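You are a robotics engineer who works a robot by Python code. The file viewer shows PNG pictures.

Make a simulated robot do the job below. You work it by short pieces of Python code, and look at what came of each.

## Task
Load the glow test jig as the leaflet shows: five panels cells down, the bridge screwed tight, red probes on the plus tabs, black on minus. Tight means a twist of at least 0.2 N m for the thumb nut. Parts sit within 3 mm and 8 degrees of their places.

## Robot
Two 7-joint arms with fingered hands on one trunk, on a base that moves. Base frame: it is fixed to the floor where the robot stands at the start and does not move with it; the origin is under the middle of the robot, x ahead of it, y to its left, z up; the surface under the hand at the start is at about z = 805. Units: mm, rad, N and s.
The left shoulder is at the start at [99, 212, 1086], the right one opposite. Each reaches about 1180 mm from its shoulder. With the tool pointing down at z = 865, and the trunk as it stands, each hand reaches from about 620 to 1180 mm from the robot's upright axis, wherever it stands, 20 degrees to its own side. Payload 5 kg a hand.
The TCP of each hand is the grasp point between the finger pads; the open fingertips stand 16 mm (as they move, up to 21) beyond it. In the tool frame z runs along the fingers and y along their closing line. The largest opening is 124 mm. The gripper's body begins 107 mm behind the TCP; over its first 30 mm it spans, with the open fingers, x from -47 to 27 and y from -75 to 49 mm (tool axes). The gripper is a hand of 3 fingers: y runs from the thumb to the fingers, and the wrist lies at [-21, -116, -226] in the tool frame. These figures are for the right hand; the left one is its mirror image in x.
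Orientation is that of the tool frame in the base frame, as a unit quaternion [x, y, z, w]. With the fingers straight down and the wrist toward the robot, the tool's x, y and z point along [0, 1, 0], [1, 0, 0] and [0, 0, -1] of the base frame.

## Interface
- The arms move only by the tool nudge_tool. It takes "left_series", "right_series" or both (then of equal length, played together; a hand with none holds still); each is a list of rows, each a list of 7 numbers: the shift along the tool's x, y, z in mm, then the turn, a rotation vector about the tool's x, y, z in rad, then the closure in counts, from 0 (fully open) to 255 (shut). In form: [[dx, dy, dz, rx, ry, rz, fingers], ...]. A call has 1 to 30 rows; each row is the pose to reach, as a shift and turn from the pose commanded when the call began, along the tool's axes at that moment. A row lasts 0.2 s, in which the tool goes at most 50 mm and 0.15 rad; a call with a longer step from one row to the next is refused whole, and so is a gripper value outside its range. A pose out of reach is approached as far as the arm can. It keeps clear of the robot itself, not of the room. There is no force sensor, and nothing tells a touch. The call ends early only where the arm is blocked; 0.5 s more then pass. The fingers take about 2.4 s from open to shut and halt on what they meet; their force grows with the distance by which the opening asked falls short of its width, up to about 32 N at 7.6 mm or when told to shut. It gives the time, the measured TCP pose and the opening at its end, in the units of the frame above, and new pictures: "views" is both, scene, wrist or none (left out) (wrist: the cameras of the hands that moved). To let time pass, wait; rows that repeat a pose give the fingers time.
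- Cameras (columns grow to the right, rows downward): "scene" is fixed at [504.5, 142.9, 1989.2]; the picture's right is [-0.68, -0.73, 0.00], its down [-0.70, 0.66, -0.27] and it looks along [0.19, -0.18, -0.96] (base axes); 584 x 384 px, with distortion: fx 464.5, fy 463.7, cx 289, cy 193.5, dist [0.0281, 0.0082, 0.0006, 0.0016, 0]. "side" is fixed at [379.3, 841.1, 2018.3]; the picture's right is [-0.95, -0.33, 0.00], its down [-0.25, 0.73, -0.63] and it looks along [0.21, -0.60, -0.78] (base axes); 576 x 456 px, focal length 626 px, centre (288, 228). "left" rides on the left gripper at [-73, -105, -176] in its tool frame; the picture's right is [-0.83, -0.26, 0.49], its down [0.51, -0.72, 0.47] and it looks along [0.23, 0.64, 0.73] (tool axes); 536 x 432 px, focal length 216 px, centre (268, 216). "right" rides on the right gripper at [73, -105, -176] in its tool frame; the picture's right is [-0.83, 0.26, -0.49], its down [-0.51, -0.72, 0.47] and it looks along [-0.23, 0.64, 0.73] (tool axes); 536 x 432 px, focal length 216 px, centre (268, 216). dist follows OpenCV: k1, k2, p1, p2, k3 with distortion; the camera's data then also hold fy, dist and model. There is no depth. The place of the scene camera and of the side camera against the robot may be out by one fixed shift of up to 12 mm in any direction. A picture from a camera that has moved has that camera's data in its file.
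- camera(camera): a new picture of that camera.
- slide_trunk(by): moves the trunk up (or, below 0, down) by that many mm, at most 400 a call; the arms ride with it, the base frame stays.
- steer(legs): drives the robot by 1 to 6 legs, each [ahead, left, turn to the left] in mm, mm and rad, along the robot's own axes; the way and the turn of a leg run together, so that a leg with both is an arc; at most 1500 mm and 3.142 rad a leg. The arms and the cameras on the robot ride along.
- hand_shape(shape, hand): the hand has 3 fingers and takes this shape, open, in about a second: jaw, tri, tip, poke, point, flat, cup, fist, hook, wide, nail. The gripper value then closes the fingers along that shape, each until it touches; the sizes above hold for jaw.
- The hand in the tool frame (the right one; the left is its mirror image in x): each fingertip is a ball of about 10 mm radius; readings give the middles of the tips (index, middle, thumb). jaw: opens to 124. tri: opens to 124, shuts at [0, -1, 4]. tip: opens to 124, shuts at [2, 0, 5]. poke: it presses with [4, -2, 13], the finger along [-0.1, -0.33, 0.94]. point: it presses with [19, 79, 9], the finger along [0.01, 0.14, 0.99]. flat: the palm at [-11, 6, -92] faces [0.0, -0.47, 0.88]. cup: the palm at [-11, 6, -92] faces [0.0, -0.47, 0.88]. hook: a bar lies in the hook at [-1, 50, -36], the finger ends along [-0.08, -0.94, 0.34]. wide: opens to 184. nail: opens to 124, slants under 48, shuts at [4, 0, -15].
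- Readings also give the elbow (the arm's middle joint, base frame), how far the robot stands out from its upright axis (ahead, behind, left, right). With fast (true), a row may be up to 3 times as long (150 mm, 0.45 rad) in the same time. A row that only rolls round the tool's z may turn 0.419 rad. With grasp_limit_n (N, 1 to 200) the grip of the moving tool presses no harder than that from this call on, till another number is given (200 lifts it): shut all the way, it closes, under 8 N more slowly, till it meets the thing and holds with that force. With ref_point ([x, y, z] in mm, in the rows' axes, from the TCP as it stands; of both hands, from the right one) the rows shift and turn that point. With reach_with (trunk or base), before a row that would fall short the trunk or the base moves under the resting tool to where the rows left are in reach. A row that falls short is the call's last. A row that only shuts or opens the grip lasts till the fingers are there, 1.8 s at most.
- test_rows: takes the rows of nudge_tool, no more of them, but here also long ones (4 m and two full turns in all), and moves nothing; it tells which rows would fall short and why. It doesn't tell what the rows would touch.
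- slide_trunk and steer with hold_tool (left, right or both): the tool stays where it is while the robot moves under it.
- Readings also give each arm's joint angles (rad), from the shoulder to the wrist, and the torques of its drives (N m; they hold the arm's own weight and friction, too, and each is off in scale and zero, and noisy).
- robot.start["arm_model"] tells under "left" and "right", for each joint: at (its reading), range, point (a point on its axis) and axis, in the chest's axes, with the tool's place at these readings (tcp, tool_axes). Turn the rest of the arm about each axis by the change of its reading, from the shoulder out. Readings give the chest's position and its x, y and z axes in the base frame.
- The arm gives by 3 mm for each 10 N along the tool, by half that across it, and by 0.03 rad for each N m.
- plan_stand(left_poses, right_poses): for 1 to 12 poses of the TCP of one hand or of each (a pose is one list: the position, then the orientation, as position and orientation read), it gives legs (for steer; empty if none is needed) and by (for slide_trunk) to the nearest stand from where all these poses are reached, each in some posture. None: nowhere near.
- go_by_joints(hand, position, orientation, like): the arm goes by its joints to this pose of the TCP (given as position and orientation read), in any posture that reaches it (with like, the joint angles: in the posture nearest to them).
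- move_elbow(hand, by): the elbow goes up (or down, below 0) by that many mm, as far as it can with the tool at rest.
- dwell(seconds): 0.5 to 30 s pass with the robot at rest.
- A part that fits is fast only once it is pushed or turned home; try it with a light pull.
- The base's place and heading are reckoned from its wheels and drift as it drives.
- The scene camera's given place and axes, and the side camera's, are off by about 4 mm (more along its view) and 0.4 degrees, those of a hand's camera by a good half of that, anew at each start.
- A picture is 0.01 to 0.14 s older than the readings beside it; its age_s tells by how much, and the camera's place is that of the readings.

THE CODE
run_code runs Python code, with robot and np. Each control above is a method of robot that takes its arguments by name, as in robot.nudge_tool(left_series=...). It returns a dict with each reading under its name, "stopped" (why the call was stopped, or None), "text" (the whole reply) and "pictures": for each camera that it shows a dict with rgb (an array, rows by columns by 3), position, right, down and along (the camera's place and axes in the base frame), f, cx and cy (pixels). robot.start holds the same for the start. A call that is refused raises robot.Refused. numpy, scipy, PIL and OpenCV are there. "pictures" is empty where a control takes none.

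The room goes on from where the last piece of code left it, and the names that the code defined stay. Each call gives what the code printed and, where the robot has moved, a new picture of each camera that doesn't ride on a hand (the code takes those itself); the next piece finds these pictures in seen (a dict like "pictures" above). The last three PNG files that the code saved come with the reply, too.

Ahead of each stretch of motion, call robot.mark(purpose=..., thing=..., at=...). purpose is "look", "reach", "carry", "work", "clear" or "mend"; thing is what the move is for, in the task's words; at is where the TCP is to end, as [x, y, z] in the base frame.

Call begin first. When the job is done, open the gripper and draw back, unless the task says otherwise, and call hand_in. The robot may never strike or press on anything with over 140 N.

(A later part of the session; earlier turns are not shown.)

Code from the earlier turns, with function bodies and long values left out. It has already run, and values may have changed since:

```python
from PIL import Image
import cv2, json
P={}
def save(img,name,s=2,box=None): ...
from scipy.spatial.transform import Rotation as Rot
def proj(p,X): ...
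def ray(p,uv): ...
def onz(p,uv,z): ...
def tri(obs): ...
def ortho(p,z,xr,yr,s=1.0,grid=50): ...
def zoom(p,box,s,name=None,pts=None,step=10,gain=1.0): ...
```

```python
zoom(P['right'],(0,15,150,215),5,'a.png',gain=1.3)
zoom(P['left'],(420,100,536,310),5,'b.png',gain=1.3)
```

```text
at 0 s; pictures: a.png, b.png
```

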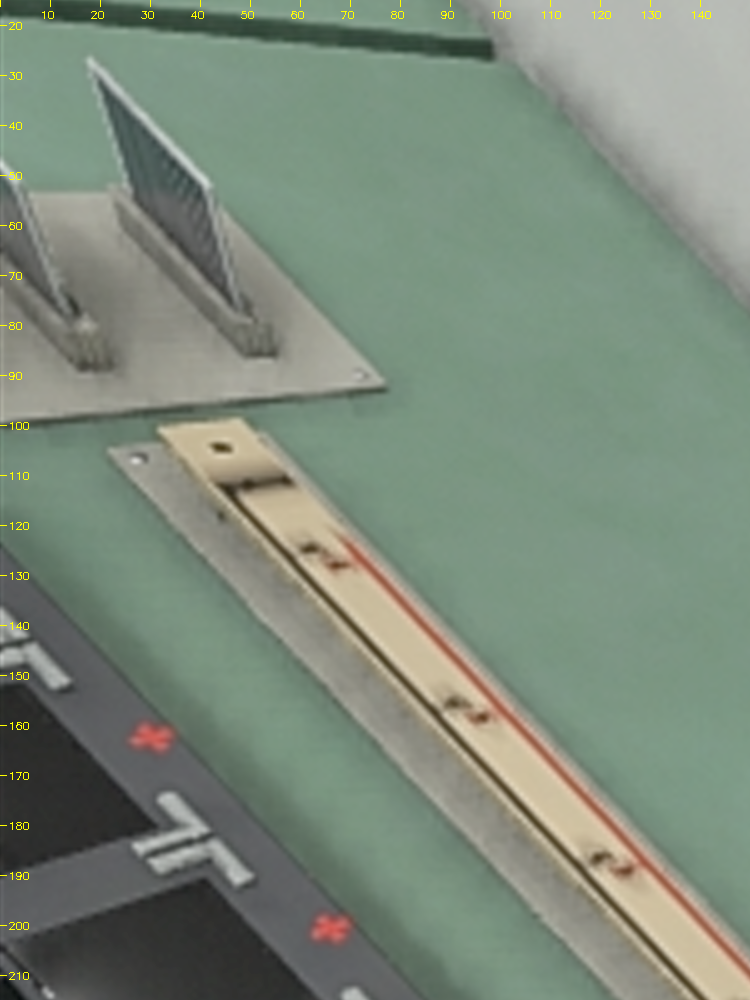

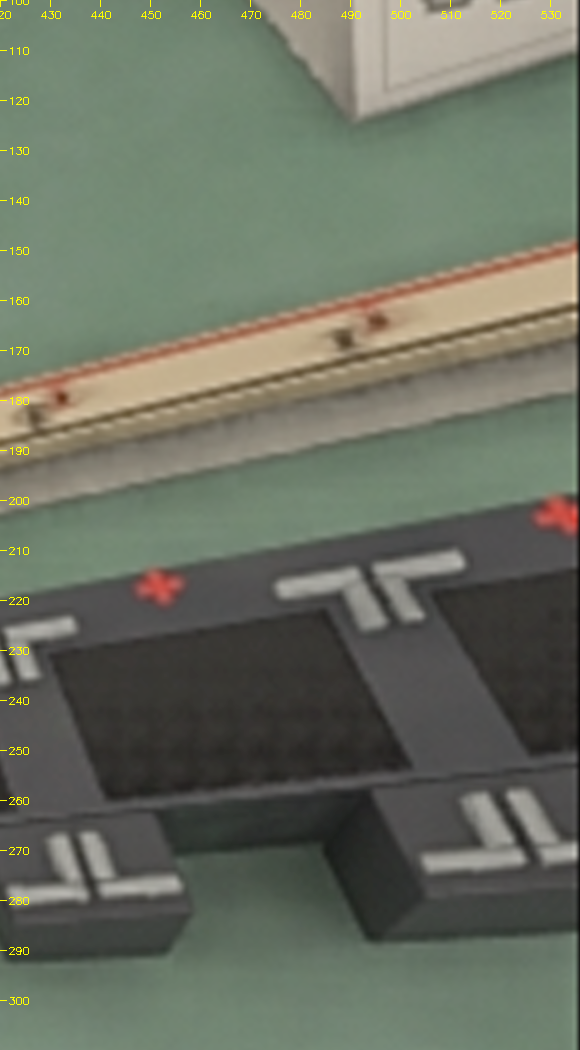

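```python
from scipy.optimize import least_squares
def redc(p,uv,r=5):
    x0,y0=int(round(uv[0])),int(round(uv[1]))
    a=p['rgb'][y0-r:y0+r+1,x0-r:x0+r+1].astype(float)
    w=np.clip(a[...,0]-(a[...,1]+a[...,2])/2-15,0,None)
    Y,X=np.mgrid[y0-r:y0-r+a.shape[0],x0-r:x0-r+a.shape[1]]
    return np.array([(w*X).sum()/w.sum(),(w*Y).sum()/w.sum()])
def Z(x0,y0,s): return lambda a,b:(x0+a/s,y0+b/s)
sa=Z(85,200,6); sb=Z(320,110,7); da=Z(70,240,5); dc=Z(290,90,7); la=Z(240,160,5); lb=Z(420,100,5); ra=Z(0,15,5); rc=Z(0,220,4)
S,D,L,Rr=P['scene'],P['side'],P['left'],P['right']
OBS={
'plus1':dict(scene=redc(S,sa(731,333)),side=redc(D,da(767,270)),left=redc(L,la(481,388))),
'plus2':dict(scene=redc(S,sa(948,246)),side=redc(D,da(910,133)),left=redc(L,la(740,343),6),right=redc(Rr,ra(151,738),6)),
'plus3':dict(scene=redc(S,(279,227)),left=redc(L,lb(158,587),7),right=redc(Rr,ra(330,928),6)),
'plus4':dict(scene=redc(S,(313.7,213)),right=redc(Rr,rc(407,76),6)),
'plus5':dict(scene=redc(S,sb(192,622)),right=redc(Rr,rc(551,231),6)),
'bholeL':dict(scene=sa(514,185),side=da(504,287),left=la(339,256),right=ra(221,447)),
'bholeR':dict(scene=sb(234,345),side=dc(152,559),right=rc(805,208)),
'nut1':dict(scene=sb(635,624),side=dc(640,624),right=rc(681,616)),
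'nut2':dict(scene=sb(852,499),side=dc(753,467),right=rc(856,746)),
'sp1':dict(scene=sb(520,223),side=dc(340,383),right=rc(960,367)),
'sp2':dict(scene=sb(796,360),side=dc(639,386),right=rc(946,626)),
'matR_nl':dict(scene=sb(615,859),side=dc(746,820),right=rc(433,728)),
'matR_fl':dict(scene=sb(246,113),side=dc(46,418),right=rc(957,177)),
'matR_nr':dict(scene=sb(1062,673),side=dc(1012,532)),
'matL_fr':dict(scene=sa(345,47),side=da(286,278),left=la(260,162),right=ra(388,385)),
'matL_fl':dict(scene=sa(37,165),side=da(44,486)),
'matL_nl':dict(scene=sa(257,903),side=da(577,954)),
'matB_nl':dict(scene=sa(482,285),side=da(511,398),left=la(302,340),right=ra(107,451)),
'matB_nr':dict(scene=sb(329,402),right=rc(793,299)),
'jig_fr':dict(scene=sb(408,521),side=dc(398,589),right=rc(699,364)),
'jig_fl':dict(side=da(614,404),left=la(279,412)),
'jig_nr':dict(scene=sb(538,790),side=dc(645,731),right=rc(450,605)),
'redsq':dict(scene=redc(S,sb(465,768),10),side=redc(D,dc(573,738),9),right=redc(Rr,rc(458,520),17)),
'studRb':dict(scene=sb(424,684),side=dc(497,692),right=rc(543,441)),
'studRt':dict(scene=sb(452,651),side=dc(505,603),right=rc(549,430)),
'studLb':dict(side=da(747,441),left=la(330,534)),
'studLt':dict(side=da(738,381),left=la(283,494)),
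'p5tl':dict(scene=sa(57,187),side=da(113,397),right=ra(88,60)),
'p5tr':dict(scene=sa(243,116),side=da(260,273),right=ra(213,187),left=la(147,153)),
'p4tl':dict(scene=sa(103,329),side=da(211,481)),
'p4tr':dict(scene=sa(289,254),side=da(357,353),left=la(141,254)),
'p3tl':dict(scene=sa(144,474),side=da(313,566)),
'p3tr':dict(scene=sa(338,396),side=da(461,436),left=la(135,366)),
'p2tl':dict(scene=sa(190,624),side=da(419,657)),
'p2tr':dict(scene=sa(387,544),side=da(565,522),left=la(132,493)),
'p1tl':dict(scene=sa(245,774),side=da(529,750)),
'p1tr':dict(scene=sa(437,694),side=da(676,608)),
}
def adj(p,c):
    q=dict(p); Rm=Rot.from_rotvec(c[3:6]).as_matrix()
    q['position']=p['position']+c[:3]
    for k in ['right','down','along']: q[k]=Rm@p[k]
    return q
names=list(OBS); cams=['scene','side','left','right']
X0=np.array([tri([(P[c],uv) for c,uv in OBS[n].items()])[0] for n in names])
def res(v):
    cs={c:adj(P[c],v[6*i:6*i+6]) for i,c in enumerate(cams)}; X=v[24:].reshape(-1,3); r=[]
    for n,x in zip(names,X):
        for c,uv in OBS[n].items(): r+=list((proj(cs[c],x)-np.array(uv))/0.35)
    for i,c in enumerate(cams):
        r+=list(v[6*i:6*i+3]/(9 if i<2 else 1.5))+list(v[6*i+3:6*i+6]/(0.006 if i<2 else 0.004))
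    for grp in (['plus1','plus2','plus3','plus4','plus5','jig_fr','jig_fl','jig_nr','redsq'],[n for n in names if n.startswith('mat')]):
        z=np.array([X[names.index(n),2] for n in grp]); r+=list((z-z.mean())/0.3)
    return np.array(r)
sol=least_squares(res,np.r_[np.zeros(24),X0.ravel()],loss='soft_l1',x_scale='jac')
C={c:sol.x[6*i:6*i+6] for i,c in enumerate(cams)}
for c in cams: print(c,np.round(C[c][:3],1),np.round(np.degrees(C[c][3:]),2))
XP=dict(zip(names,sol.x[24:].reshape(-1,3)))
Q={c:adj(P[c],C[c]) for c in cams}
for n in names: print(n,np.round(XP[n],1),[tuple(np.round(proj(Q[c],XP[n])-np.array(uv),1).tolist()) for c,uv in OBS[n].items()])
```

```text
scene [ 0.7 -7.9  9.4] [-0.6   0.05  0.03]
side [  0.3 -16.6  -1.1] [ 0.13  0.07 -0.12]
left [ 0.   0.4 -1. ] [ 0.05  0.09 -0.05]
right [-0.  -0.   0.8] [ 0.03 -0.    0.08]
plus1 [754.5 163.4 864.4] [(0.1, 0.0), (-0.0, 0.1), (0.0, -0.1)]
plus2 [721.5  75.1 864.5] [(-0.0, 0.0), (-0.0, 0.1), (-0.0, 0.0), (0.1, 0.1)]
plus3 [688.5 -13.1 864.5] [(-0.0, 0.0), (-0.0, 0.1), (0.1, 0.1)]
plus4 [ 655.5 -101.2  864.4] [(-0.1, 0.1), (0.0, 0.0)]
plus5 [ 622.4 -189.2  864.4] [(0.0, 0.1), (0.0, -0.0)]
bholeL [872.7 191.  832.2] [(-0.0, 0.0), (-0.0, -0.0), (0.0, 0.0), (0.0, -0.0)]
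bholeR [ 693.2 -287.5  833.3] [(-0.1, -0.2), (0.3, 0.1), (0.0, -0.1)]
nut1 [ 513.8 -321.5  825.7] [(0.2, -0.0), (-0.0, 0.0), (-0.0, -0.1)]
nut2 [ 492.3 -417.   825.4] [(-0.1, -0.1), (-0.0, 0.0), (-0.0, 0.1)]
sp1 [ 653.3 -403.8  831.6] [(-0.0, 0.1), (0.2, 0.1), (0.2, -0.2)]
sp2 [ 543.3 -439.2  832.5] [(0.0, 0.1), (-0.0, -0.0), (0.1, -0.0)]
matR_nl [ 457.5 -255.   809.4] [(-0.1, 0.1), (-0.5, -0.4), (-0.0, 0.2)]
matR_fl [ 762.8 -368.4  809.5] [(-0.2, -0.0), (-0.0, 0.5), (0.3, 0.3)]
matR_nr [ 392.  -430.8  809.5] [(0.2, 0.0), (-0.2, 0.1)]
matL_fr [978.2 207.  809.5] [(-0.0, -0.1), (-0.0, 0.1), (0.0, -0.1), (-0.1, 0.2)]
matL_fl [1026.6  336.2  809.4] [(-0.1, -0.0), (0.1, -0.0)]
matL_nl [720.7 450.8 809.5] [(0.4, 0.0), (-0.2, 0.1)]
matB_nl [855.3 229.5 809.4] [(-0.0, 0.0), (-0.3, -0.6), (0.1, -0.1), (-0.4, 0.1)]
matB_nr [ 654.6 -306.8  809.4] [(0.3, 0.0), (-0.1, -0.2)]
jig_fr [ 597.1 -274.1  864.4] [(-0.2, -0.2), (-0.0, -0.3), (-0.2, 0.1)]
jig_fl [790.6 244.8 864.4] [(-0.0, -0.6), (-0.2, 0.3)]
jig_nr [ 495.1 -236.   864.3] [(0.1, -0.0), (0.3, -0.4), (-0.1, -0.2)]
redsq [ 518.7 -222.6  864.5] [(0.1, 0.1), (0.1, 0.2), (0.1, -0.1)]
studRb [ 549.9 -233.9  865.9] [(0.0, -0.1), (-0.1, 0.0), (-0.1, 0.1)]
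studRt [ 550.1 -234.   911.4] [(-0.3, -0.1), (0.3, -0.0), (0.0, -0.0)]
studLb [729.3 244.7 864.7] [(0.1, 0.1), (-0.0, -0.1)]
studLt [729.3 244.6 913.5] [(-0.1, -0.0), (0.0, 0.1)]
p5tl [978.6 322.6 888.4] [(-0.0, 0.2), (0.2, 0.1), (0.4, -0.3)]
p5tr [951.5 248.8 888.6] [(0.5, -0.3), (-0.4, 0.0), (-0.2, -0.1), (0.1, 0.2)]
p4tl [921.6 343.6 886.9] [(-0.2, -0.2), (0.2, 0.1)]
p4tr [893.4 271.1 889. ] [(0.3, 0.1), (-0.2, 0.0), (-0.0, -0.1)]
p3tl [863.5 365.5 889.5] [(-0.1, -0.1), (0.1, 0.0)]
p3tr [835.1 292.5 888.9] [(0.1, 0.5), (-0.3, -0.1), (0.1, -0.0)]
p2tl [805.9 387.1 889. ] [(-0.1, -0.1), (0.1, 0.0)]
p2tr [778.1 313.8 886.6] [(0.1, 0.1), (-0.0, 0.0), (-0.0, -0.1)]
p1tl [749.1 406.7 885. ] [(-0.5, -0.3), (0.5, 0.1)]
p1tr [720.3 334.6 887.4] [(0.1, 0.1), (-0.1, -0.0)]
at 0 s; pictures: none, as the robot has not moved
```

```python
O=(XP['studRb']+XP['studLb'])/2; O[2]=0
dv=XP['plus1']-XP['plus5']; dv[2]=0; dv/=np.linalg.norm(dv)
TH=np.arctan2(-dv[0],dv[1]); print(np.degrees(TH),O)
RJ=Rot.from_euler('z',TH).as_matrix()
def J2B(X): return np.asarray(X,float)@RJ.T+O
def B2J(X): return (np.asarray(X,float)-O)@RJ
for n in names: print(n,np.round(B2J(XP[n]),1))
def orthoJ(p,z,ur,vr,s=2.0,grid=20,name=None,gain=1.3,pts=None):
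    us=np.arange(ur[1],ur[0],-1/s); vs=np.arange(vr[1],vr[0],-1/s)
    V,U=np.meshgrid(vs,us)
    W=J2B(np.stack([U,V,np.full_like(U,z)],-1))
    uv=proj(p,W).astype(np.float32)
    uv[((W-p['position'])@p['along'])<1]=-10
    im=cv2.remap(p['rgb'],uv[...,0],uv[...,1],cv2.INTER_CUBIC)
    im=(255*(im/255.0)**(1/gain)).astype(np.uint8)
    for x in range(int(np.ceil(ur[0]/grid))*grid,int(ur[1]),grid):
        r=int(round((ur[1]-x)*s)); cv2.line(im,(0,r),(8,r),(255,255,0),1); cv2.putText(im,str(x),(10,r+4),0,0.35,(255,255,0),1)
    for y in range(int(np.ceil(vr[0]/grid))*grid,int(vr[1]),grid):
        c=int(round((vr[1]-y)*s)); cv2.line(im,(c,0),(c,8),(255,255,0),1); cv2.putText(im,str(y),(c-10,20),0,0.35,(255,255,0),1)
    if pts is not None:
        for q in np.array(pts,float).reshape(-1,2):
            cv2.drawMarker(im,(int(round((vr[1]-q[1])*s)),int(round((ur[1]-q[0])*s))),(0,255,255),cv2.MARKER_CROSS,9,1)
    if name: Image.fromarray(im).save(name)
    return im
a=orthoJ(Q['left'],864.4,(-80,90),(-20,290),4); b=orthoJ(Q['right'],864.4,(-80,90),(-290,20),4)
Image.fromarray(np.vstack([a,b])).save('a.png')
orthoJ(Q['scene'],809.4,(-160,360),(-520,520),1.3,50,'b.png');
```

```text
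-20.53183160054673 [639.62742911   5.3916326    0.        ]
plus1 [ 52.2 188.3 864.4]
plus2 [ 52.2  94.  864.5]
plus3 [ 5.230e+01 -2.000e-01  8.645e+02]
plus4 [ 52.2 -94.2 864.4]
plus5 [  52.2 -188.3  864.4]
bholeL [153.2 255.6 832.2]
bholeR [ 152.9 -255.5  833.3]
nut1 [  -3.2 -350.3  825.7]
nut2 [  10.2 -447.2  825.4]
sp1 [ 156.3 -378.4  831.6]
sp2 [  65.8 -450.1  832.5]
matR_nl [ -79.3 -307.8  809.4]
matR_fl [ 246.4 -306.8  809.5]
matR_nr [ -78.9 -495.4  809.5]
matL_fr [246.4 307.6 809.5]
matL_fl [246.4 445.6 809.4]
matL_nl [-80.3 445.5 809.5]
matB_nl [123.4 285.5 809.4]
matB_nr [ 123.5 -287.1  809.4]
jig_fr [  58.2 -276.6  864.4]
jig_fl [ 57.4 277.2 864.4]
jig_nr [ -50.7 -276.8  864.3]
redsq [ -33.2 -255.9  864.5]
studRb [-1.000e-01 -2.556e+02  8.659e+02]
studRt [ 2.000e-01 -2.556e+02  9.114e+02]
studLb [1.000e-01 2.556e+02 8.647e+02]
studLt [1.000e-01 2.554e+02 9.135e+02]
p5tl [206.2 416.  888.4]
p5tr [206.7 337.3 888.6]
p4tl [145.4 415.6 886.9]
p4tr [144.4 337.8 889. ]
p3tl [ 83.4 415.8 889.5]
p3tr [ 82.3 337.5 888.9]
p2tl [ 21.8 415.8 889. ]
p2tr [ 21.5 337.4 886.6]
p1tl [-38.3 414.2 885. ]
p1tr [-39.9 336.6 887.4]
at 0 s; pictures: a.png, b.png
```

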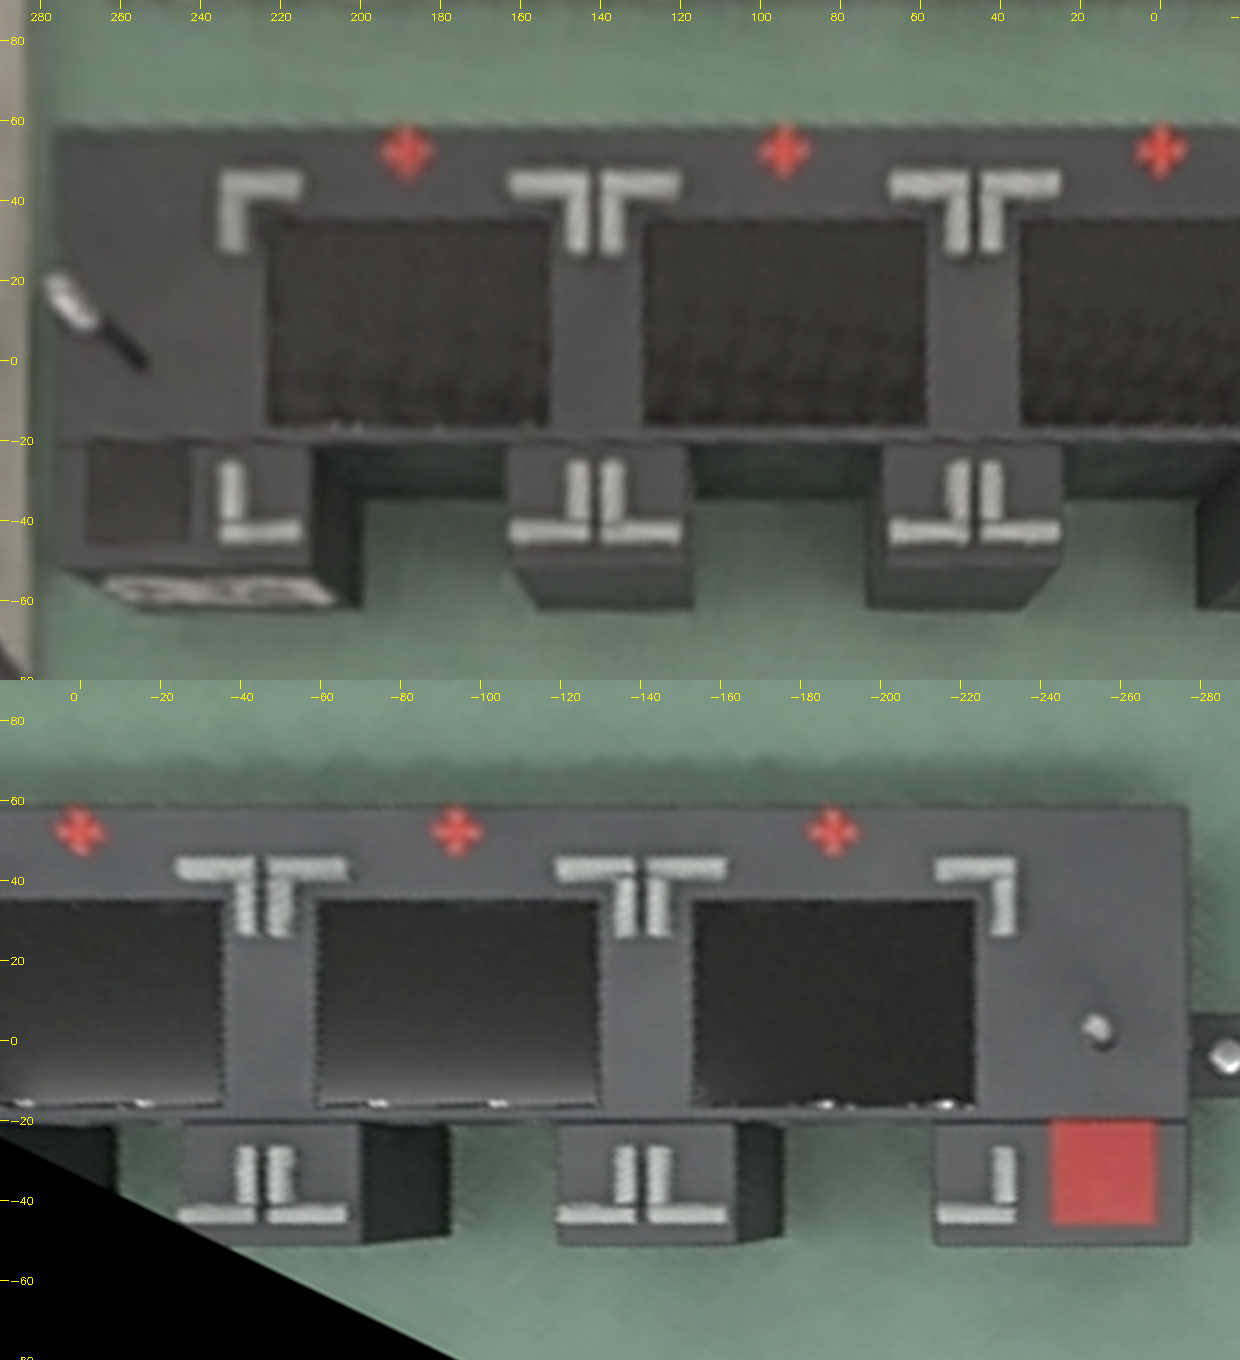

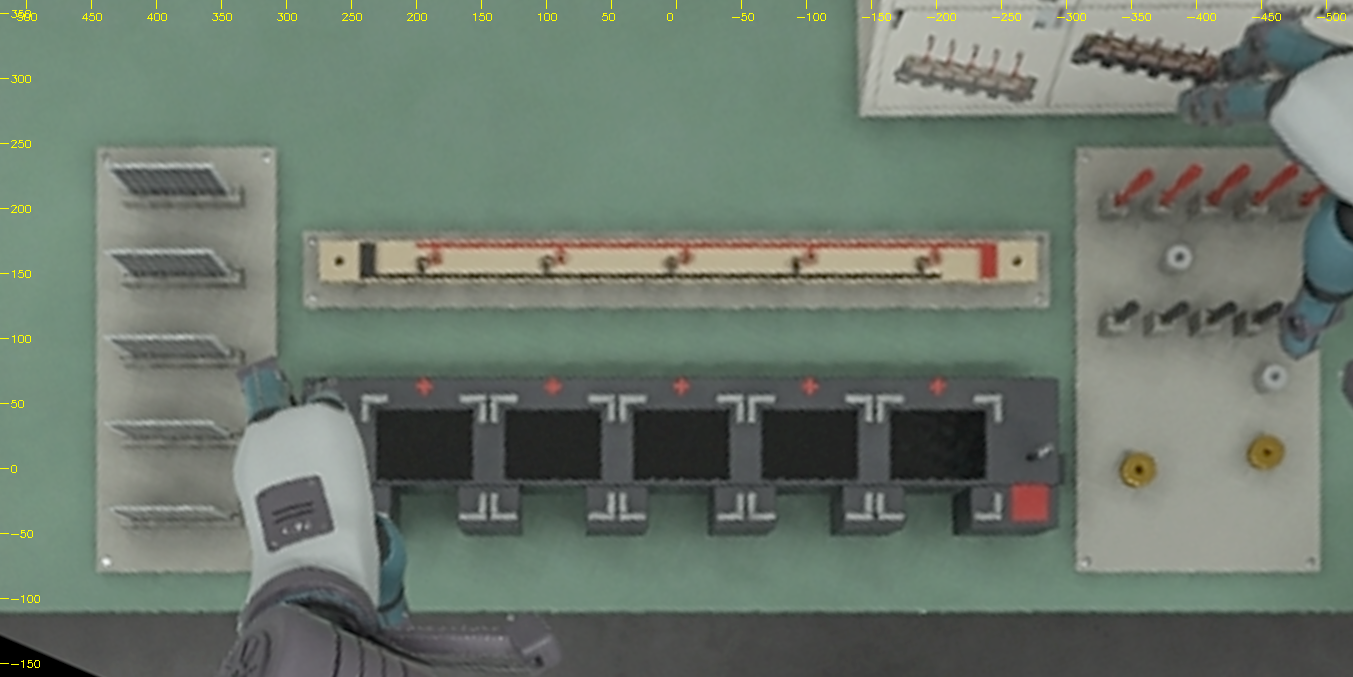

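```python
def avg(c,n=8):
    ims=[robot.camera(camera=c)['pictures'][c] for i in range(n)]
    p=dict(ims[-1]); p['rgb']=np.mean([q['rgb'].astype(float) for q in ims],0).round().astype(np.uint8)
    return adj(p,C[c]) if c in ('scene','side') else p
Sa,Da=avg('scene'),avg('side')
s1=Z(264.6,-0.4,5); d1=Z(189.58,-0.42,6)
tl=tri([(Sa,s1(46,200)),(Da,d1(52,468))]); bl=tri([(Sa,s1(160,700)),(Da,d1(360,1085)),(Q['right'],(203,213.5)),(Q['left'],lb(357,124))])
print(B2J(tl[0]),tl[1],B2J(bl[0]),bl[1])
def planeview(p,o,ex,ey,w,h,s):
    A,B=np.meshgrid(np.arange(0,w,1/s),np.arange(0,h,1/s))
    uv=proj(p,o+A[...,None]*ex+B[...,None]*ey).astype(np.float32)
    return cv2.remap(p['rgb'],uv[...,0],uv[...,1],cv2.INTER_LANCZOS4)
LO=tl[0]; Lex=-RJ[:,1]; Ley=(bl[0]-tl[0]); Lh=np.linalg.norm(Ley); Ley/=Lh; print(Lh)
Image.fromarray(planeview(Sa,LO,Lex,Ley,430,Lh,3)).save('a.png')
Image.fromarray(planeview(Da,LO,Lex,Ley,430,Lh,3)).save('b.png')
print(robot.camera(camera='left')['text'])
```

```text
[ 422.30738754 -141.52954689 1067.22852749] [array([-0., -0.]), array([ 0. , -0.1])] [ 272.26517033 -142.0544049   806.60566299] [array([-0.1, -0.1]), array([ 0.3, -0.2]), array([-0.1,  0.2]), array([-0.5,  0. ])]
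300.7278170028934
taken
at 0 s; pictures: a.png, b.png
```

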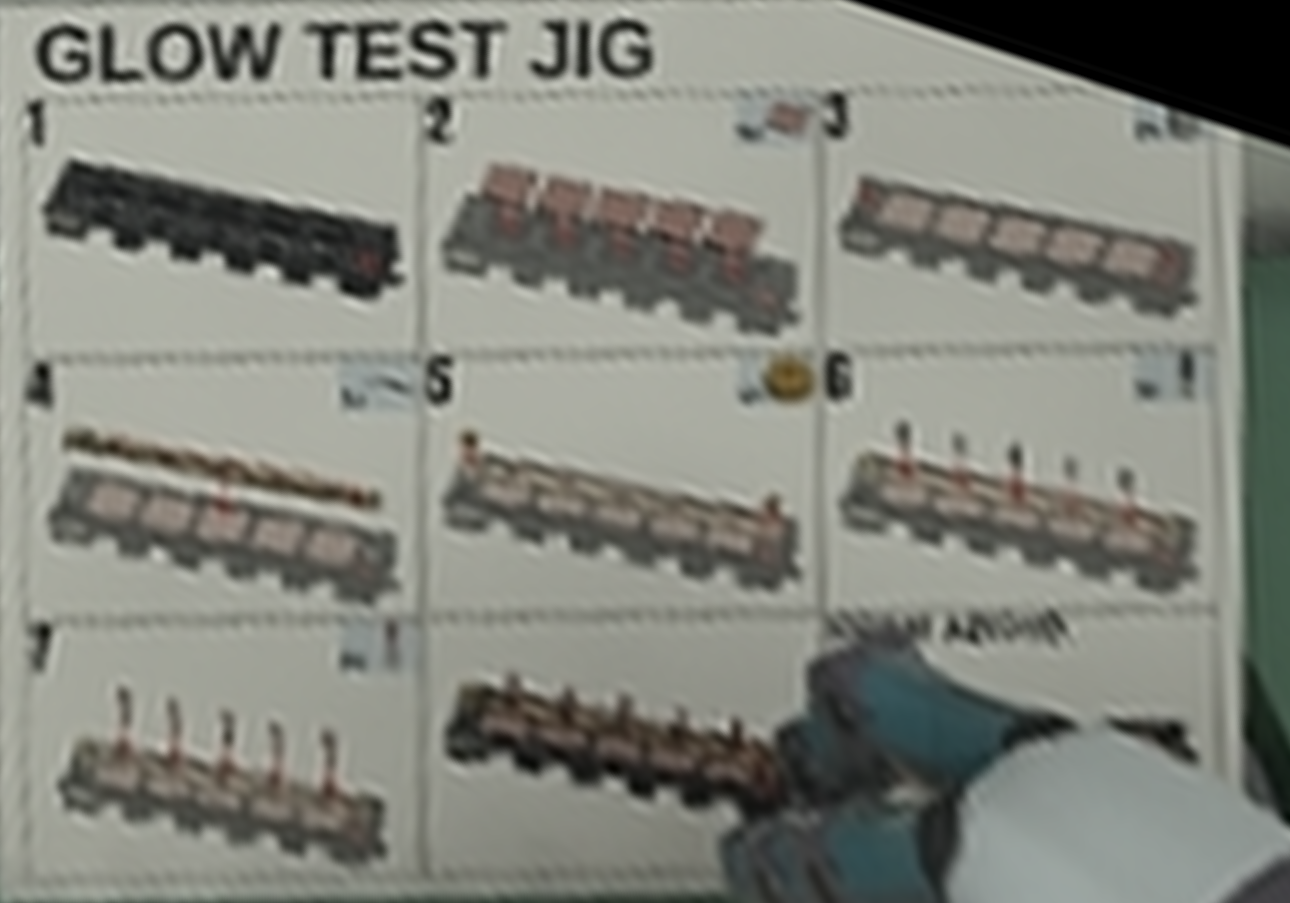

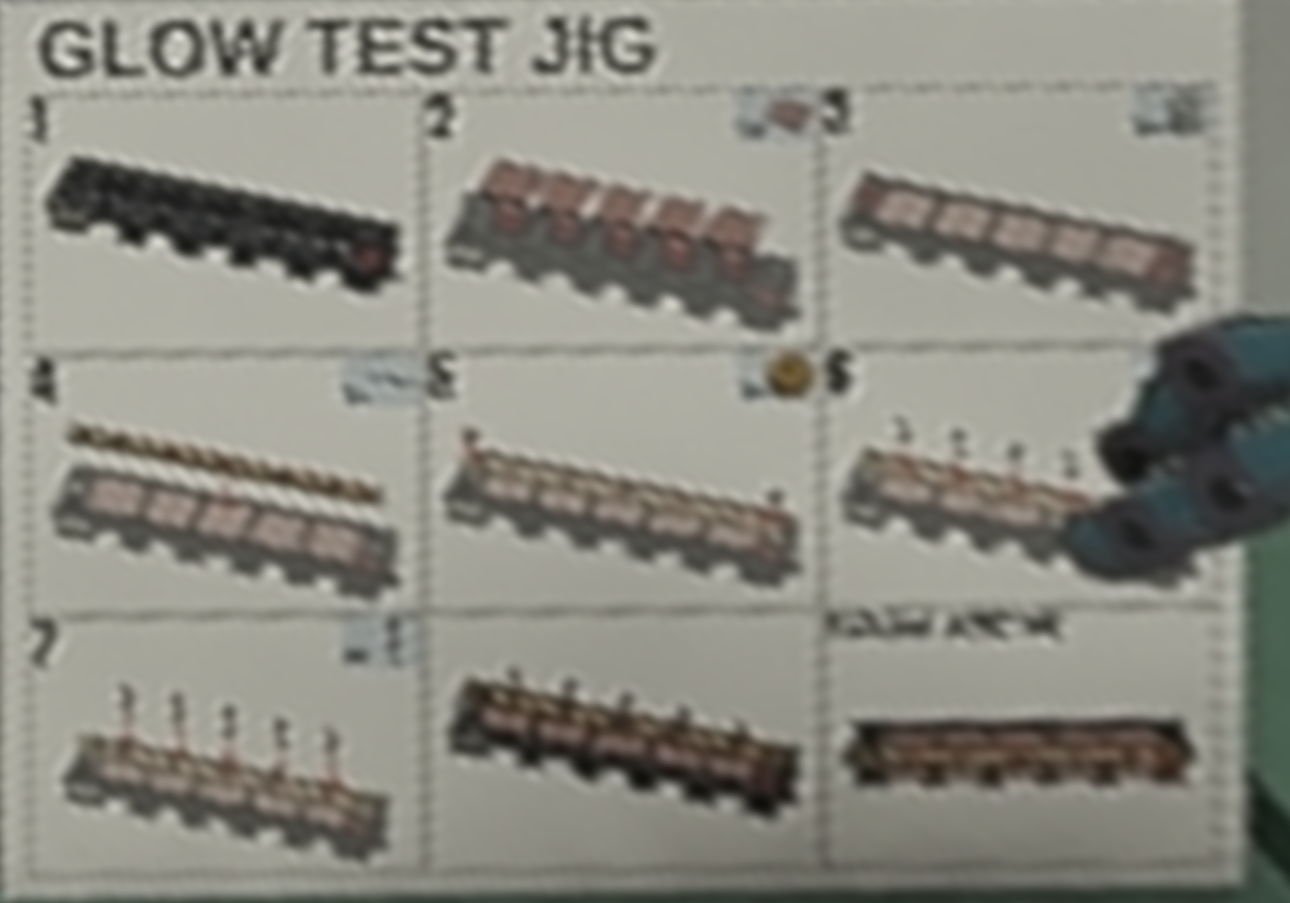

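```python
AM=robot.start['arm_model']
def fk_chest(hand,q):
    m=AM[hand]; Rm=np.eye(3); t=np.zeros(3); pts=[]
    for i in range(7):
        a=np.array(m['axis'][i]);a=a/np.linalg.norm(a); p=np.array(m['point'][i])
        pts.append(Rm@p+t)
        Ri=Rot.from_rotvec(a*(q[i]-m['at'][i])).as_matrix()
        t=t+Rm@(p-Ri@p); Rm=Rm@Ri
    return Rm@np.array(m['tcp'])+t, Rm@np.array(m['tool_axes']).T, np.array(pts)
def chest_of(r): return np.array(r['chest position'],float),np.array(r['chest axes'],float).T
def fk(hand,q,ch):
    p,Rm,pts=fk_chest(hand,q); return ch[1]@p+ch[0], ch[1]@Rm, pts@ch[1].T+ch[0]
st=robot.start; ch0=chest_of(st)
for h in ['left','right']:
    p,Rm,pts=fk(h,st[h+'_joint angles'],ch0); print(h,np.round(p,1),st[h+'_position'],np.round(pts))
RD=np.array([[0,1,0],[1,0,0],[0,0,-1.]])   # columns: tool axes in J frame, fingers down
def Rx(a): return Rot.from_euler('x',a,degrees=True).as_matrix()
def Ry(a): return Rot.from_euler('y',a,degrees=True).as_matrix()
def Rz(a): return Rot.from_euler('z',a,degrees=True).as_matrix()
RH=Ry(-90)@RD; print(np.round(RH))
def pose7(pJ,RJm): return list(map(float,J2B(pJ)))+list(map(float,Rot.from_matrix(RJ@RJm).as_quat()))
Lp=[pose7([-39,376,885],RD),pose7([206,376,885],RD),pose7([206,376,970],RD),pose7([-35,188,867],RH),pose7([-35,-188,867],RH),pose7([-75,-188,867],RH),pose7([-35,0,900],RH)]
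Rp=[pose7([-3,-350,820],RD),pose7([10,-447,820],RD),pose7([205,-480,880],RD),pose7([0,256,900],RD),pose7([0,-256,900],RD),pose7([0,256,960],RD)]
print(robot.plan_stand(left_poses=Lp))
print(robot.plan_stand(right_poses=Rp))
print(robot.plan_stand(left_poses=Lp,right_poses=Rp))
```

```text
left [ 645.5  229.1 1101.2] [646.1, 229.7, 1101.5] [[  99.  128. 1086.]
 [  99.  212. 1086.]
 [ 190.  320. 1061.]
 [ 425.  559. 1027.]
 [ 480.  470. 1129.]
 [ 530.  250. 1327.]
 [ 563.  250. 1283.]]
right [ 620.6 -310.  1134.2] [620.2, -310.2, 1134.6] [[  99. -128. 1086.]
 [  99. -212. 1086.]
 [ 171. -334. 1066.]
 [ 362. -611. 1047.]
 [ 427. -536. 1154.]
 [ 505. -331. 1360.]
 [ 538. -331. 1316.]]
[[ 0.  0.  1.]
 [ 1.  0.  0.]
 [ 0.  1. -0.]]
{'stopped': None, 'text': 'legs: [[75.0, 0.0, 0.0]]\nby: 0.0', 'legs': [[75.0, 0.0, 0.0]], 'by': 0.0, 'pictures': {}}
{'stopped': None, 'text': 'legs: []\nby: 100.0', 'legs': [], 'by': 100.0, 'pictures': {}}
{'stopped': None, 'text': 'legs: [[0.0, 75.0, 0.0], [0.0, 0.0, -0.262]]\nby: 100.0', 'legs': [[0.0, 75.0, 0.0], [0.0, 0.0, -0.262]], 'by': 100.0, 'pictures': {}}
at 0 s; pictures: scene, side
```

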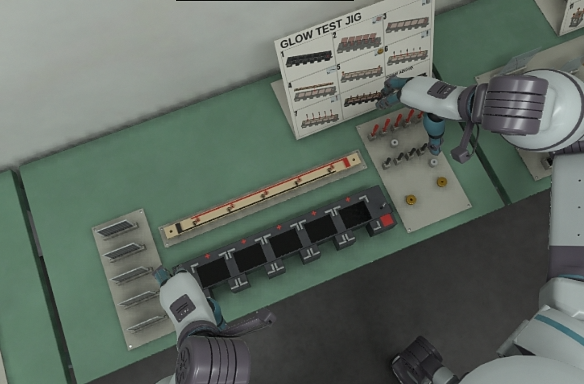

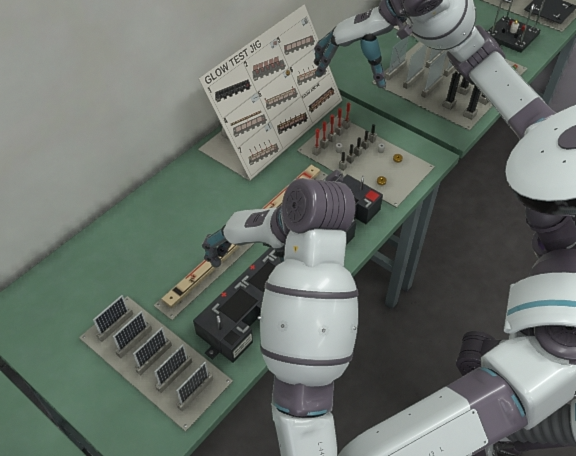

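```python
def rv(a,th):
    K=np.array([[0,-a[2],a[1]],[a[2],0,-a[0]],[-a[1],a[0],0]]); return np.eye(3)+np.sin(th)*K+(1-np.cos(th))*K@K
AX={h:np.array(AM[h]['axis'])/np.linalg.norm(AM[h]['axis'],axis=1)[:,None] for h in AM}
PT={h:np.array(AM[h]['point']) for h in AM}; RG={h:np.array(AM[h]['range']) for h in AM}
def fkj(h,q):
    Rm=np.eye(3); t=np.zeros(3); pts=[];ax=[]
    for i in range(7):
        a=AX[h][i];p=PT[h][i]; pts.append(Rm@p+t); ax.append(Rm@a)
        Ri=rv(a,q[i]-AM[h]['at'][i]); t=t+Rm@(p-Ri@p); Rm=Rm@Ri
    tp=Rm@np.array(AM[h]['tcp'])+t; pts=np.array(pts);ax=np.array(ax)
    Jm=np.vstack([np.cross(ax,tp-pts).T/300,ax.T])
    return tp,Rm@np.array(AM[h]['tool_axes']).T,Jm,pts
def ik(h,p,Rm,q,ch,it=40):
    pc=ch[1].T@(p-ch[0]); Rc=ch[1].T@Rm; q=np.array(q,float); mid=RG[h].mean(1); hw=(RG[h][:,1]-RG[h][:,0])/2
    for k in range(it):
        tp,Rt,Jm,pts=fkj(h,q)
        e=np.r_[(pc-tp)/300,Rot.from_matrix(Rc@Rt.T).as_rotvec()]
        Ji=Jm.T@np.linalg.inv(Jm@Jm.T+1e-4*np.eye(6))
        g=-((q-mid)/hw)**7*0.3*(k<it-5)
        dq=Ji@e+(np.eye(7)-Ji@Jm)@g
        dq*=min(1,0.3/(np.abs(dq).max()+1e-9))
        q=np.clip(q+dq,RG[h][:,0],RG[h][:,1])
    tp,Rt,Jm,pts=fkj(h,q)
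    e=np.r_[(pc-tp)/300,Rot.from_matrix(Rc@Rt.T).as_rotvec()]
    return q,np.linalg.norm(e),np.minimum(q-RG[h][:,0],RG[h][:,1]-q).min(),pts@ch[1].T+ch[0]
def standch(u,v,dz=0,yaw=0): return (Rz(yaw)@np.array([83,0,1097.6+dz])+[u,v,0],Rz(yaw)@ch0[1])
np.set_printoptions(suppress=True,linewidth=170,precision=2)
for (u,v,dz) in [(-650,0,100),(-720,0,100),(-720,0,200),(-790,0,100)]:
    ch=standch(u,v,dz); print('stand',u,v,dz)
    q=st['left_joint angles']
    for p,Rm in [([-39,376,885],RD),([206,376,885],RD),([206,376,980],RD),([-35,188,950],Ry(-45)@RD),([-35,188,867],RH),([-35,0,867],RH),([-35,-188,867],RH),([-75,-188,867],RH)]:
        q,e,m,pts=ik('left',np.array(p,float),Rm,q,ch); print('  L',p,q,round(e,3),round(m,2),np.round(pts[3]))
    for h,vv in [('right',-256),('right',256),('left',256)]:
        q0,e,m,_=ik(h,np.array([0,vv,905.]),RD,st[h+'_joint angles'],ch); out=[]
        for sg in (1,-1):
            q=q0;a=0
            while abs(a)<300:
                q,e,m,_=ik(h,np.array([0,vv,905.]),Rz(a+sg*10)@RD,q,ch,15)
                if e>0.005 or m<0.05: break
                a+=sg*10
            out.append(a)
        print('  roll',h,vv,out)
```

```text
stand -650 0 100
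  L [-39, 376, 885] [ 1.12  1.46 -0.64  2.3   0.9  -1.1   0.92] 0.0 0.22 [-491.  685. 1135.]
  L [206, 376, 885] [ 1.52  0.94 -0.76  1.67  0.88 -1.26  0.53] 0.0 0.75 [-300.  583. 1015.]
  L [206, 376, 980] [ 1.74  0.99 -0.88  1.68  1.   -1.33  0.56] 0.0 0.68 [-285.  596. 1078.]
  L [-35, 188, 950] [ 1.08  1.1  -0.92  2.51 -0.38 -1.32  1.37] 0.199 0.0 [-426.  626.  978.]
  L [-35, 188, 867] [ 0.76  0.9  -1.01  2.1  -1.78 -1.3   2.07] 0.0 0.42 [-490.  569.  871.]
  L [-35, 0, 867] [ 0.84  0.52 -1.13  2.01 -1.84 -1.23  1.79] 0.0 0.51 [-447.  423.  768.]
  L [-35, -188, 867] [ 0.94  0.16 -1.27  1.75 -1.86 -1.28  1.65] 0.0 0.56 [-394.  255.  735.]
  L [-75, -188, 867] [ 0.9   0.18 -1.31  1.8  -1.89 -1.31  1.61] 0.0 0.58 [-413.  261.  729.]
  roll right -256 [40, -300]
  roll right 256 [70, -290]
  roll left 256 [100, -230]
stand -720 0 100
  L [-39, 376, 885] [ 1.27  1.29 -0.7   2.14  0.91 -1.19  0.8 ] 0.0 0.38 [-506.  665. 1079.]
  L [206, 376, 885] [ 1.64  0.83 -0.83  1.44  0.88 -1.22  0.44] 0.0 0.79 [-318.  546. 1022.]
  L [206, 376, 980] [ 1.82  0.86 -0.92  1.46  0.99 -1.3   0.46] 0.0 0.71 [-304.  556. 1081.]
  L [-35, 188, 950] [ 1.18  1.03 -0.91  2.45 -0.29 -1.24  1.33] 0.0 0.06 [-461.  608.  967.]
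  L [-35, 188, 867] [ 0.86  0.84 -0.98  1.98 -1.72 -1.22  2.11] 0.0 0.53 [-524.  549.  859.]
  L [-35, 0, 867] [ 0.94  0.49 -1.1   1.9  -1.77 -1.19  1.85] 0.0 0.62 [-473.  409.  774.]
  L [-35, -188, 867] [ 1.04  0.14 -1.23  1.64 -1.79 -1.26  1.72] 0.0 0.55 [-420.  247.  752.]
  L [-75, -188, 867] [ 1.    0.16 -1.27  1.71 -1.82 -1.29  1.67] 0.0 0.56 [-439.  254.  744.]
  roll right -256 [30, -300]
  roll right 256 [70, -90]
  roll left 256 [110, -210]
stand -720 0 200
  L [-39, 376, 885] [ 1.13  1.24 -0.74  2.07  0.75 -1.06  0.84] 0.0 0.44 [-513.  656. 1142.]
  L [206, 376, 885] [ 1.51  0.79 -0.81  1.38  0.81 -1.09  0.43] 0.0 0.92 [-331.  532. 1078.]
  L [206, 376, 980] [ 1.64  0.83 -0.85  1.44  0.89 -1.2   0.45] 0.0 0.81 [-319.  547. 1124.]
  L [-35, 188, 950] [ 0.87  0.92 -0.78  2.33 -0.52 -1.08  1.33] 0.0 0.18 [-521.  577.  991.]
  L [-35, 188, 867] [ 0.82  0.74 -1.    1.75 -1.87 -1.28  2.27] 0.0 0.72 [-533.  513.  923.]
  L [-35, 0, 867] [ 0.93  0.45 -1.17  1.67 -1.87 -1.31  2.03] 0.0 0.7 [-477.  391.  865.]
  L [-35, -188, 867] [ 1.02  0.11 -1.29  1.41 -1.87 -1.37  1.91] 0.0 0.52 [-429.  232.  846.]
  L [-75, -188, 867] [ 0.97  0.13 -1.31  1.48 -1.9  -1.39  1.87] 0.0 0.53 [-451.  241.  838.]
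  roll right -256 [30, -300]
  roll right 256 [70, -90]
  roll left 256 [100, -210]
stand -790 0 100
  L [-39, 376, 885] [ 1.41  1.15 -0.77  1.96  0.91 -1.22  0.7 ] 0.0 0.55 [-521.  639. 1049.]
  L [206, 376, 885] [ 1.75  0.7  -0.87  1.17  0.89 -1.16  0.33] 0.0 0.85 [-335.  497. 1037.]
  L [206, 376, 980] [ 1.89  0.72 -0.93  1.19  0.97 -1.26  0.33] 0.0 0.75 [-324.  505. 1089.]
  L [-35, 188, 950] [ 1.24  0.95 -0.88  2.3  -0.23 -1.15  1.28] 0.0 0.22 [-499.  585.  953.]
  L [-35, 188, 867] [ 0.94  0.77 -0.94  1.85 -1.71 -1.14  2.17] 0.0 0.66 [-559.  523.  846.]
  L [-35, 0, 867] [ 1.03  0.45 -1.08  1.76 -1.73 -1.16  1.92] 0.0 0.75 [-501.  392.  783.]
  L [-35, -188, 867] [ 1.14  0.12 -1.22  1.51 -1.74 -1.25  1.8 ] 0.0 0.52 [-447.  235.  773.]
  L [-75, -188, 867] [ 1.1   0.14 -1.24  1.59 -1.75 -1.27  1.75] 0.0 0.54 [-466.  244.  763.]
  roll right -256 [30, -300]
  roll right 256 [60, -70]
  roll left 256 [120, -200]
at 0 s; pictures: none, as the robot has not moved
```

```python
robot.mark(purpose='reach',thing='panels',at=[float(x) for x in J2B([-104,230,1101])])
r=robot.steer(legs=[[-106,256,float(TH+0.002)]]); print(r['text'])
r=robot.slide_trunk(by=170,hold_tool='both'); print(r['text'])
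P1={c:robot.camera(camera=c)['pictures'][c] for c in ['left','right']}
save(P1['left']['rgb'],'l.png');save(P1['right']['rgb'],'r.png')
```

```text
time: 3.0
left_position: [628.1, 270.2, 1101.6]
left_orientation: [0.818, 0.575, 0.0, -0.001]
left_finger_gap: 123.6
left_shape: jaw
left_fingertips: [[-8.7, 71.3, 4.6], [16.3, 71.1, 4.6], [0.5, -72.3, 1.7]]
left_joint angles: [1.934, 0.855, -0.606, 2.168, 1.187, -2.011, 0.944]
left_joint torques: [33.74, 5.19, 11.36, -0.97, -1.18, 0.83, -0.09]
left_elbow: [530.6, 656.6, 1027.4]
right_position: [420.3, -229.4, 1134.9]
right_orientation: [0.818, 0.575, 0.0, 0.001]
right_finger_gap: 123.7
right_shape: jaw
right_fingertips: [[9.3, 71.4, 4.4], [-15.7, 72.2, 4.6], [1.0, -72.6, 1.6]]
right_joint angles: [1.937, 1.023, -0.517, 2.145, -1.831, 1.972, -2.311]
right_joint torques: [28.85, 6.21, 16.8, 0.13, -0.76, -1.49, -0.05]
right_elbow: [74.1, -420.8, 1046.5]
trunk travel left (down, up): [-275.0, 288.0]
robot x, y, heading: [-61.2, 270.7, -0.349]
stands out: [741.0, 297.0, 654.0, 708.0]
chest position: [20.9, 244.2, 1098.5]
chest axes: [[0.7595, -0.2736, -0.5902], [0.3393, 0.9407, 0.0006], [0.555, -0.2007, 0.8073]]
time: 6.1
left_position: [627.0, 269.5, 1100.4]
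left_orientation: [0.818, 0.575, -0.001, -0.002]
left_finger_gap: 123.6
left_shape: jaw
left_fingertips: [[-8.7, 71.3, 4.6], [16.3, 71.1, 4.6], [0.5, -72.3, 1.7]]
left_joint angles: [1.499, 0.969, -0.737, 2.236, 0.979, -1.714, 0.955]
left_joint torques: [31.55, 9.93, 14.38, 2.99, -1.06, 0.84, -0.06]
left_elbow: [458.1, 718.1, 1119.8]
right_position: [420.6, -228.9, 1134.0]
right_orientation: [0.818, 0.575, 0.0, 0.001]
right_finger_gap: 123.7
right_shape: jaw
right_fingertips: [[9.3, 71.4, 4.4], [-15.7, 72.2, 4.6], [1.0, -72.6, 1.6]]
right_joint angles: [1.459, 1.164, -0.616, 2.246, -2.011, 1.634, -2.288]
right_joint torques: [27.63, 13.28, 20.05, 3.26, -0.85, -1.29, 0.04]
right_elbow: [-29.7, -421.8, 1163.1]
trunk travel left (down, up): [-445.0, 118.0]
robot x, y, heading: [-61.2, 271.2, -0.349]
stands out: [742.0, 260.0, 685.0, 737.0]
chest position: [-8.5, 256.0, 1256.4]
chest axes: [[0.8425, -0.3039, -0.4449], [0.3393, 0.9407, 0.0], [0.4185, -0.1509, 0.8956]]
at 6 s; pictures: scene, side, l.png, r.png
```

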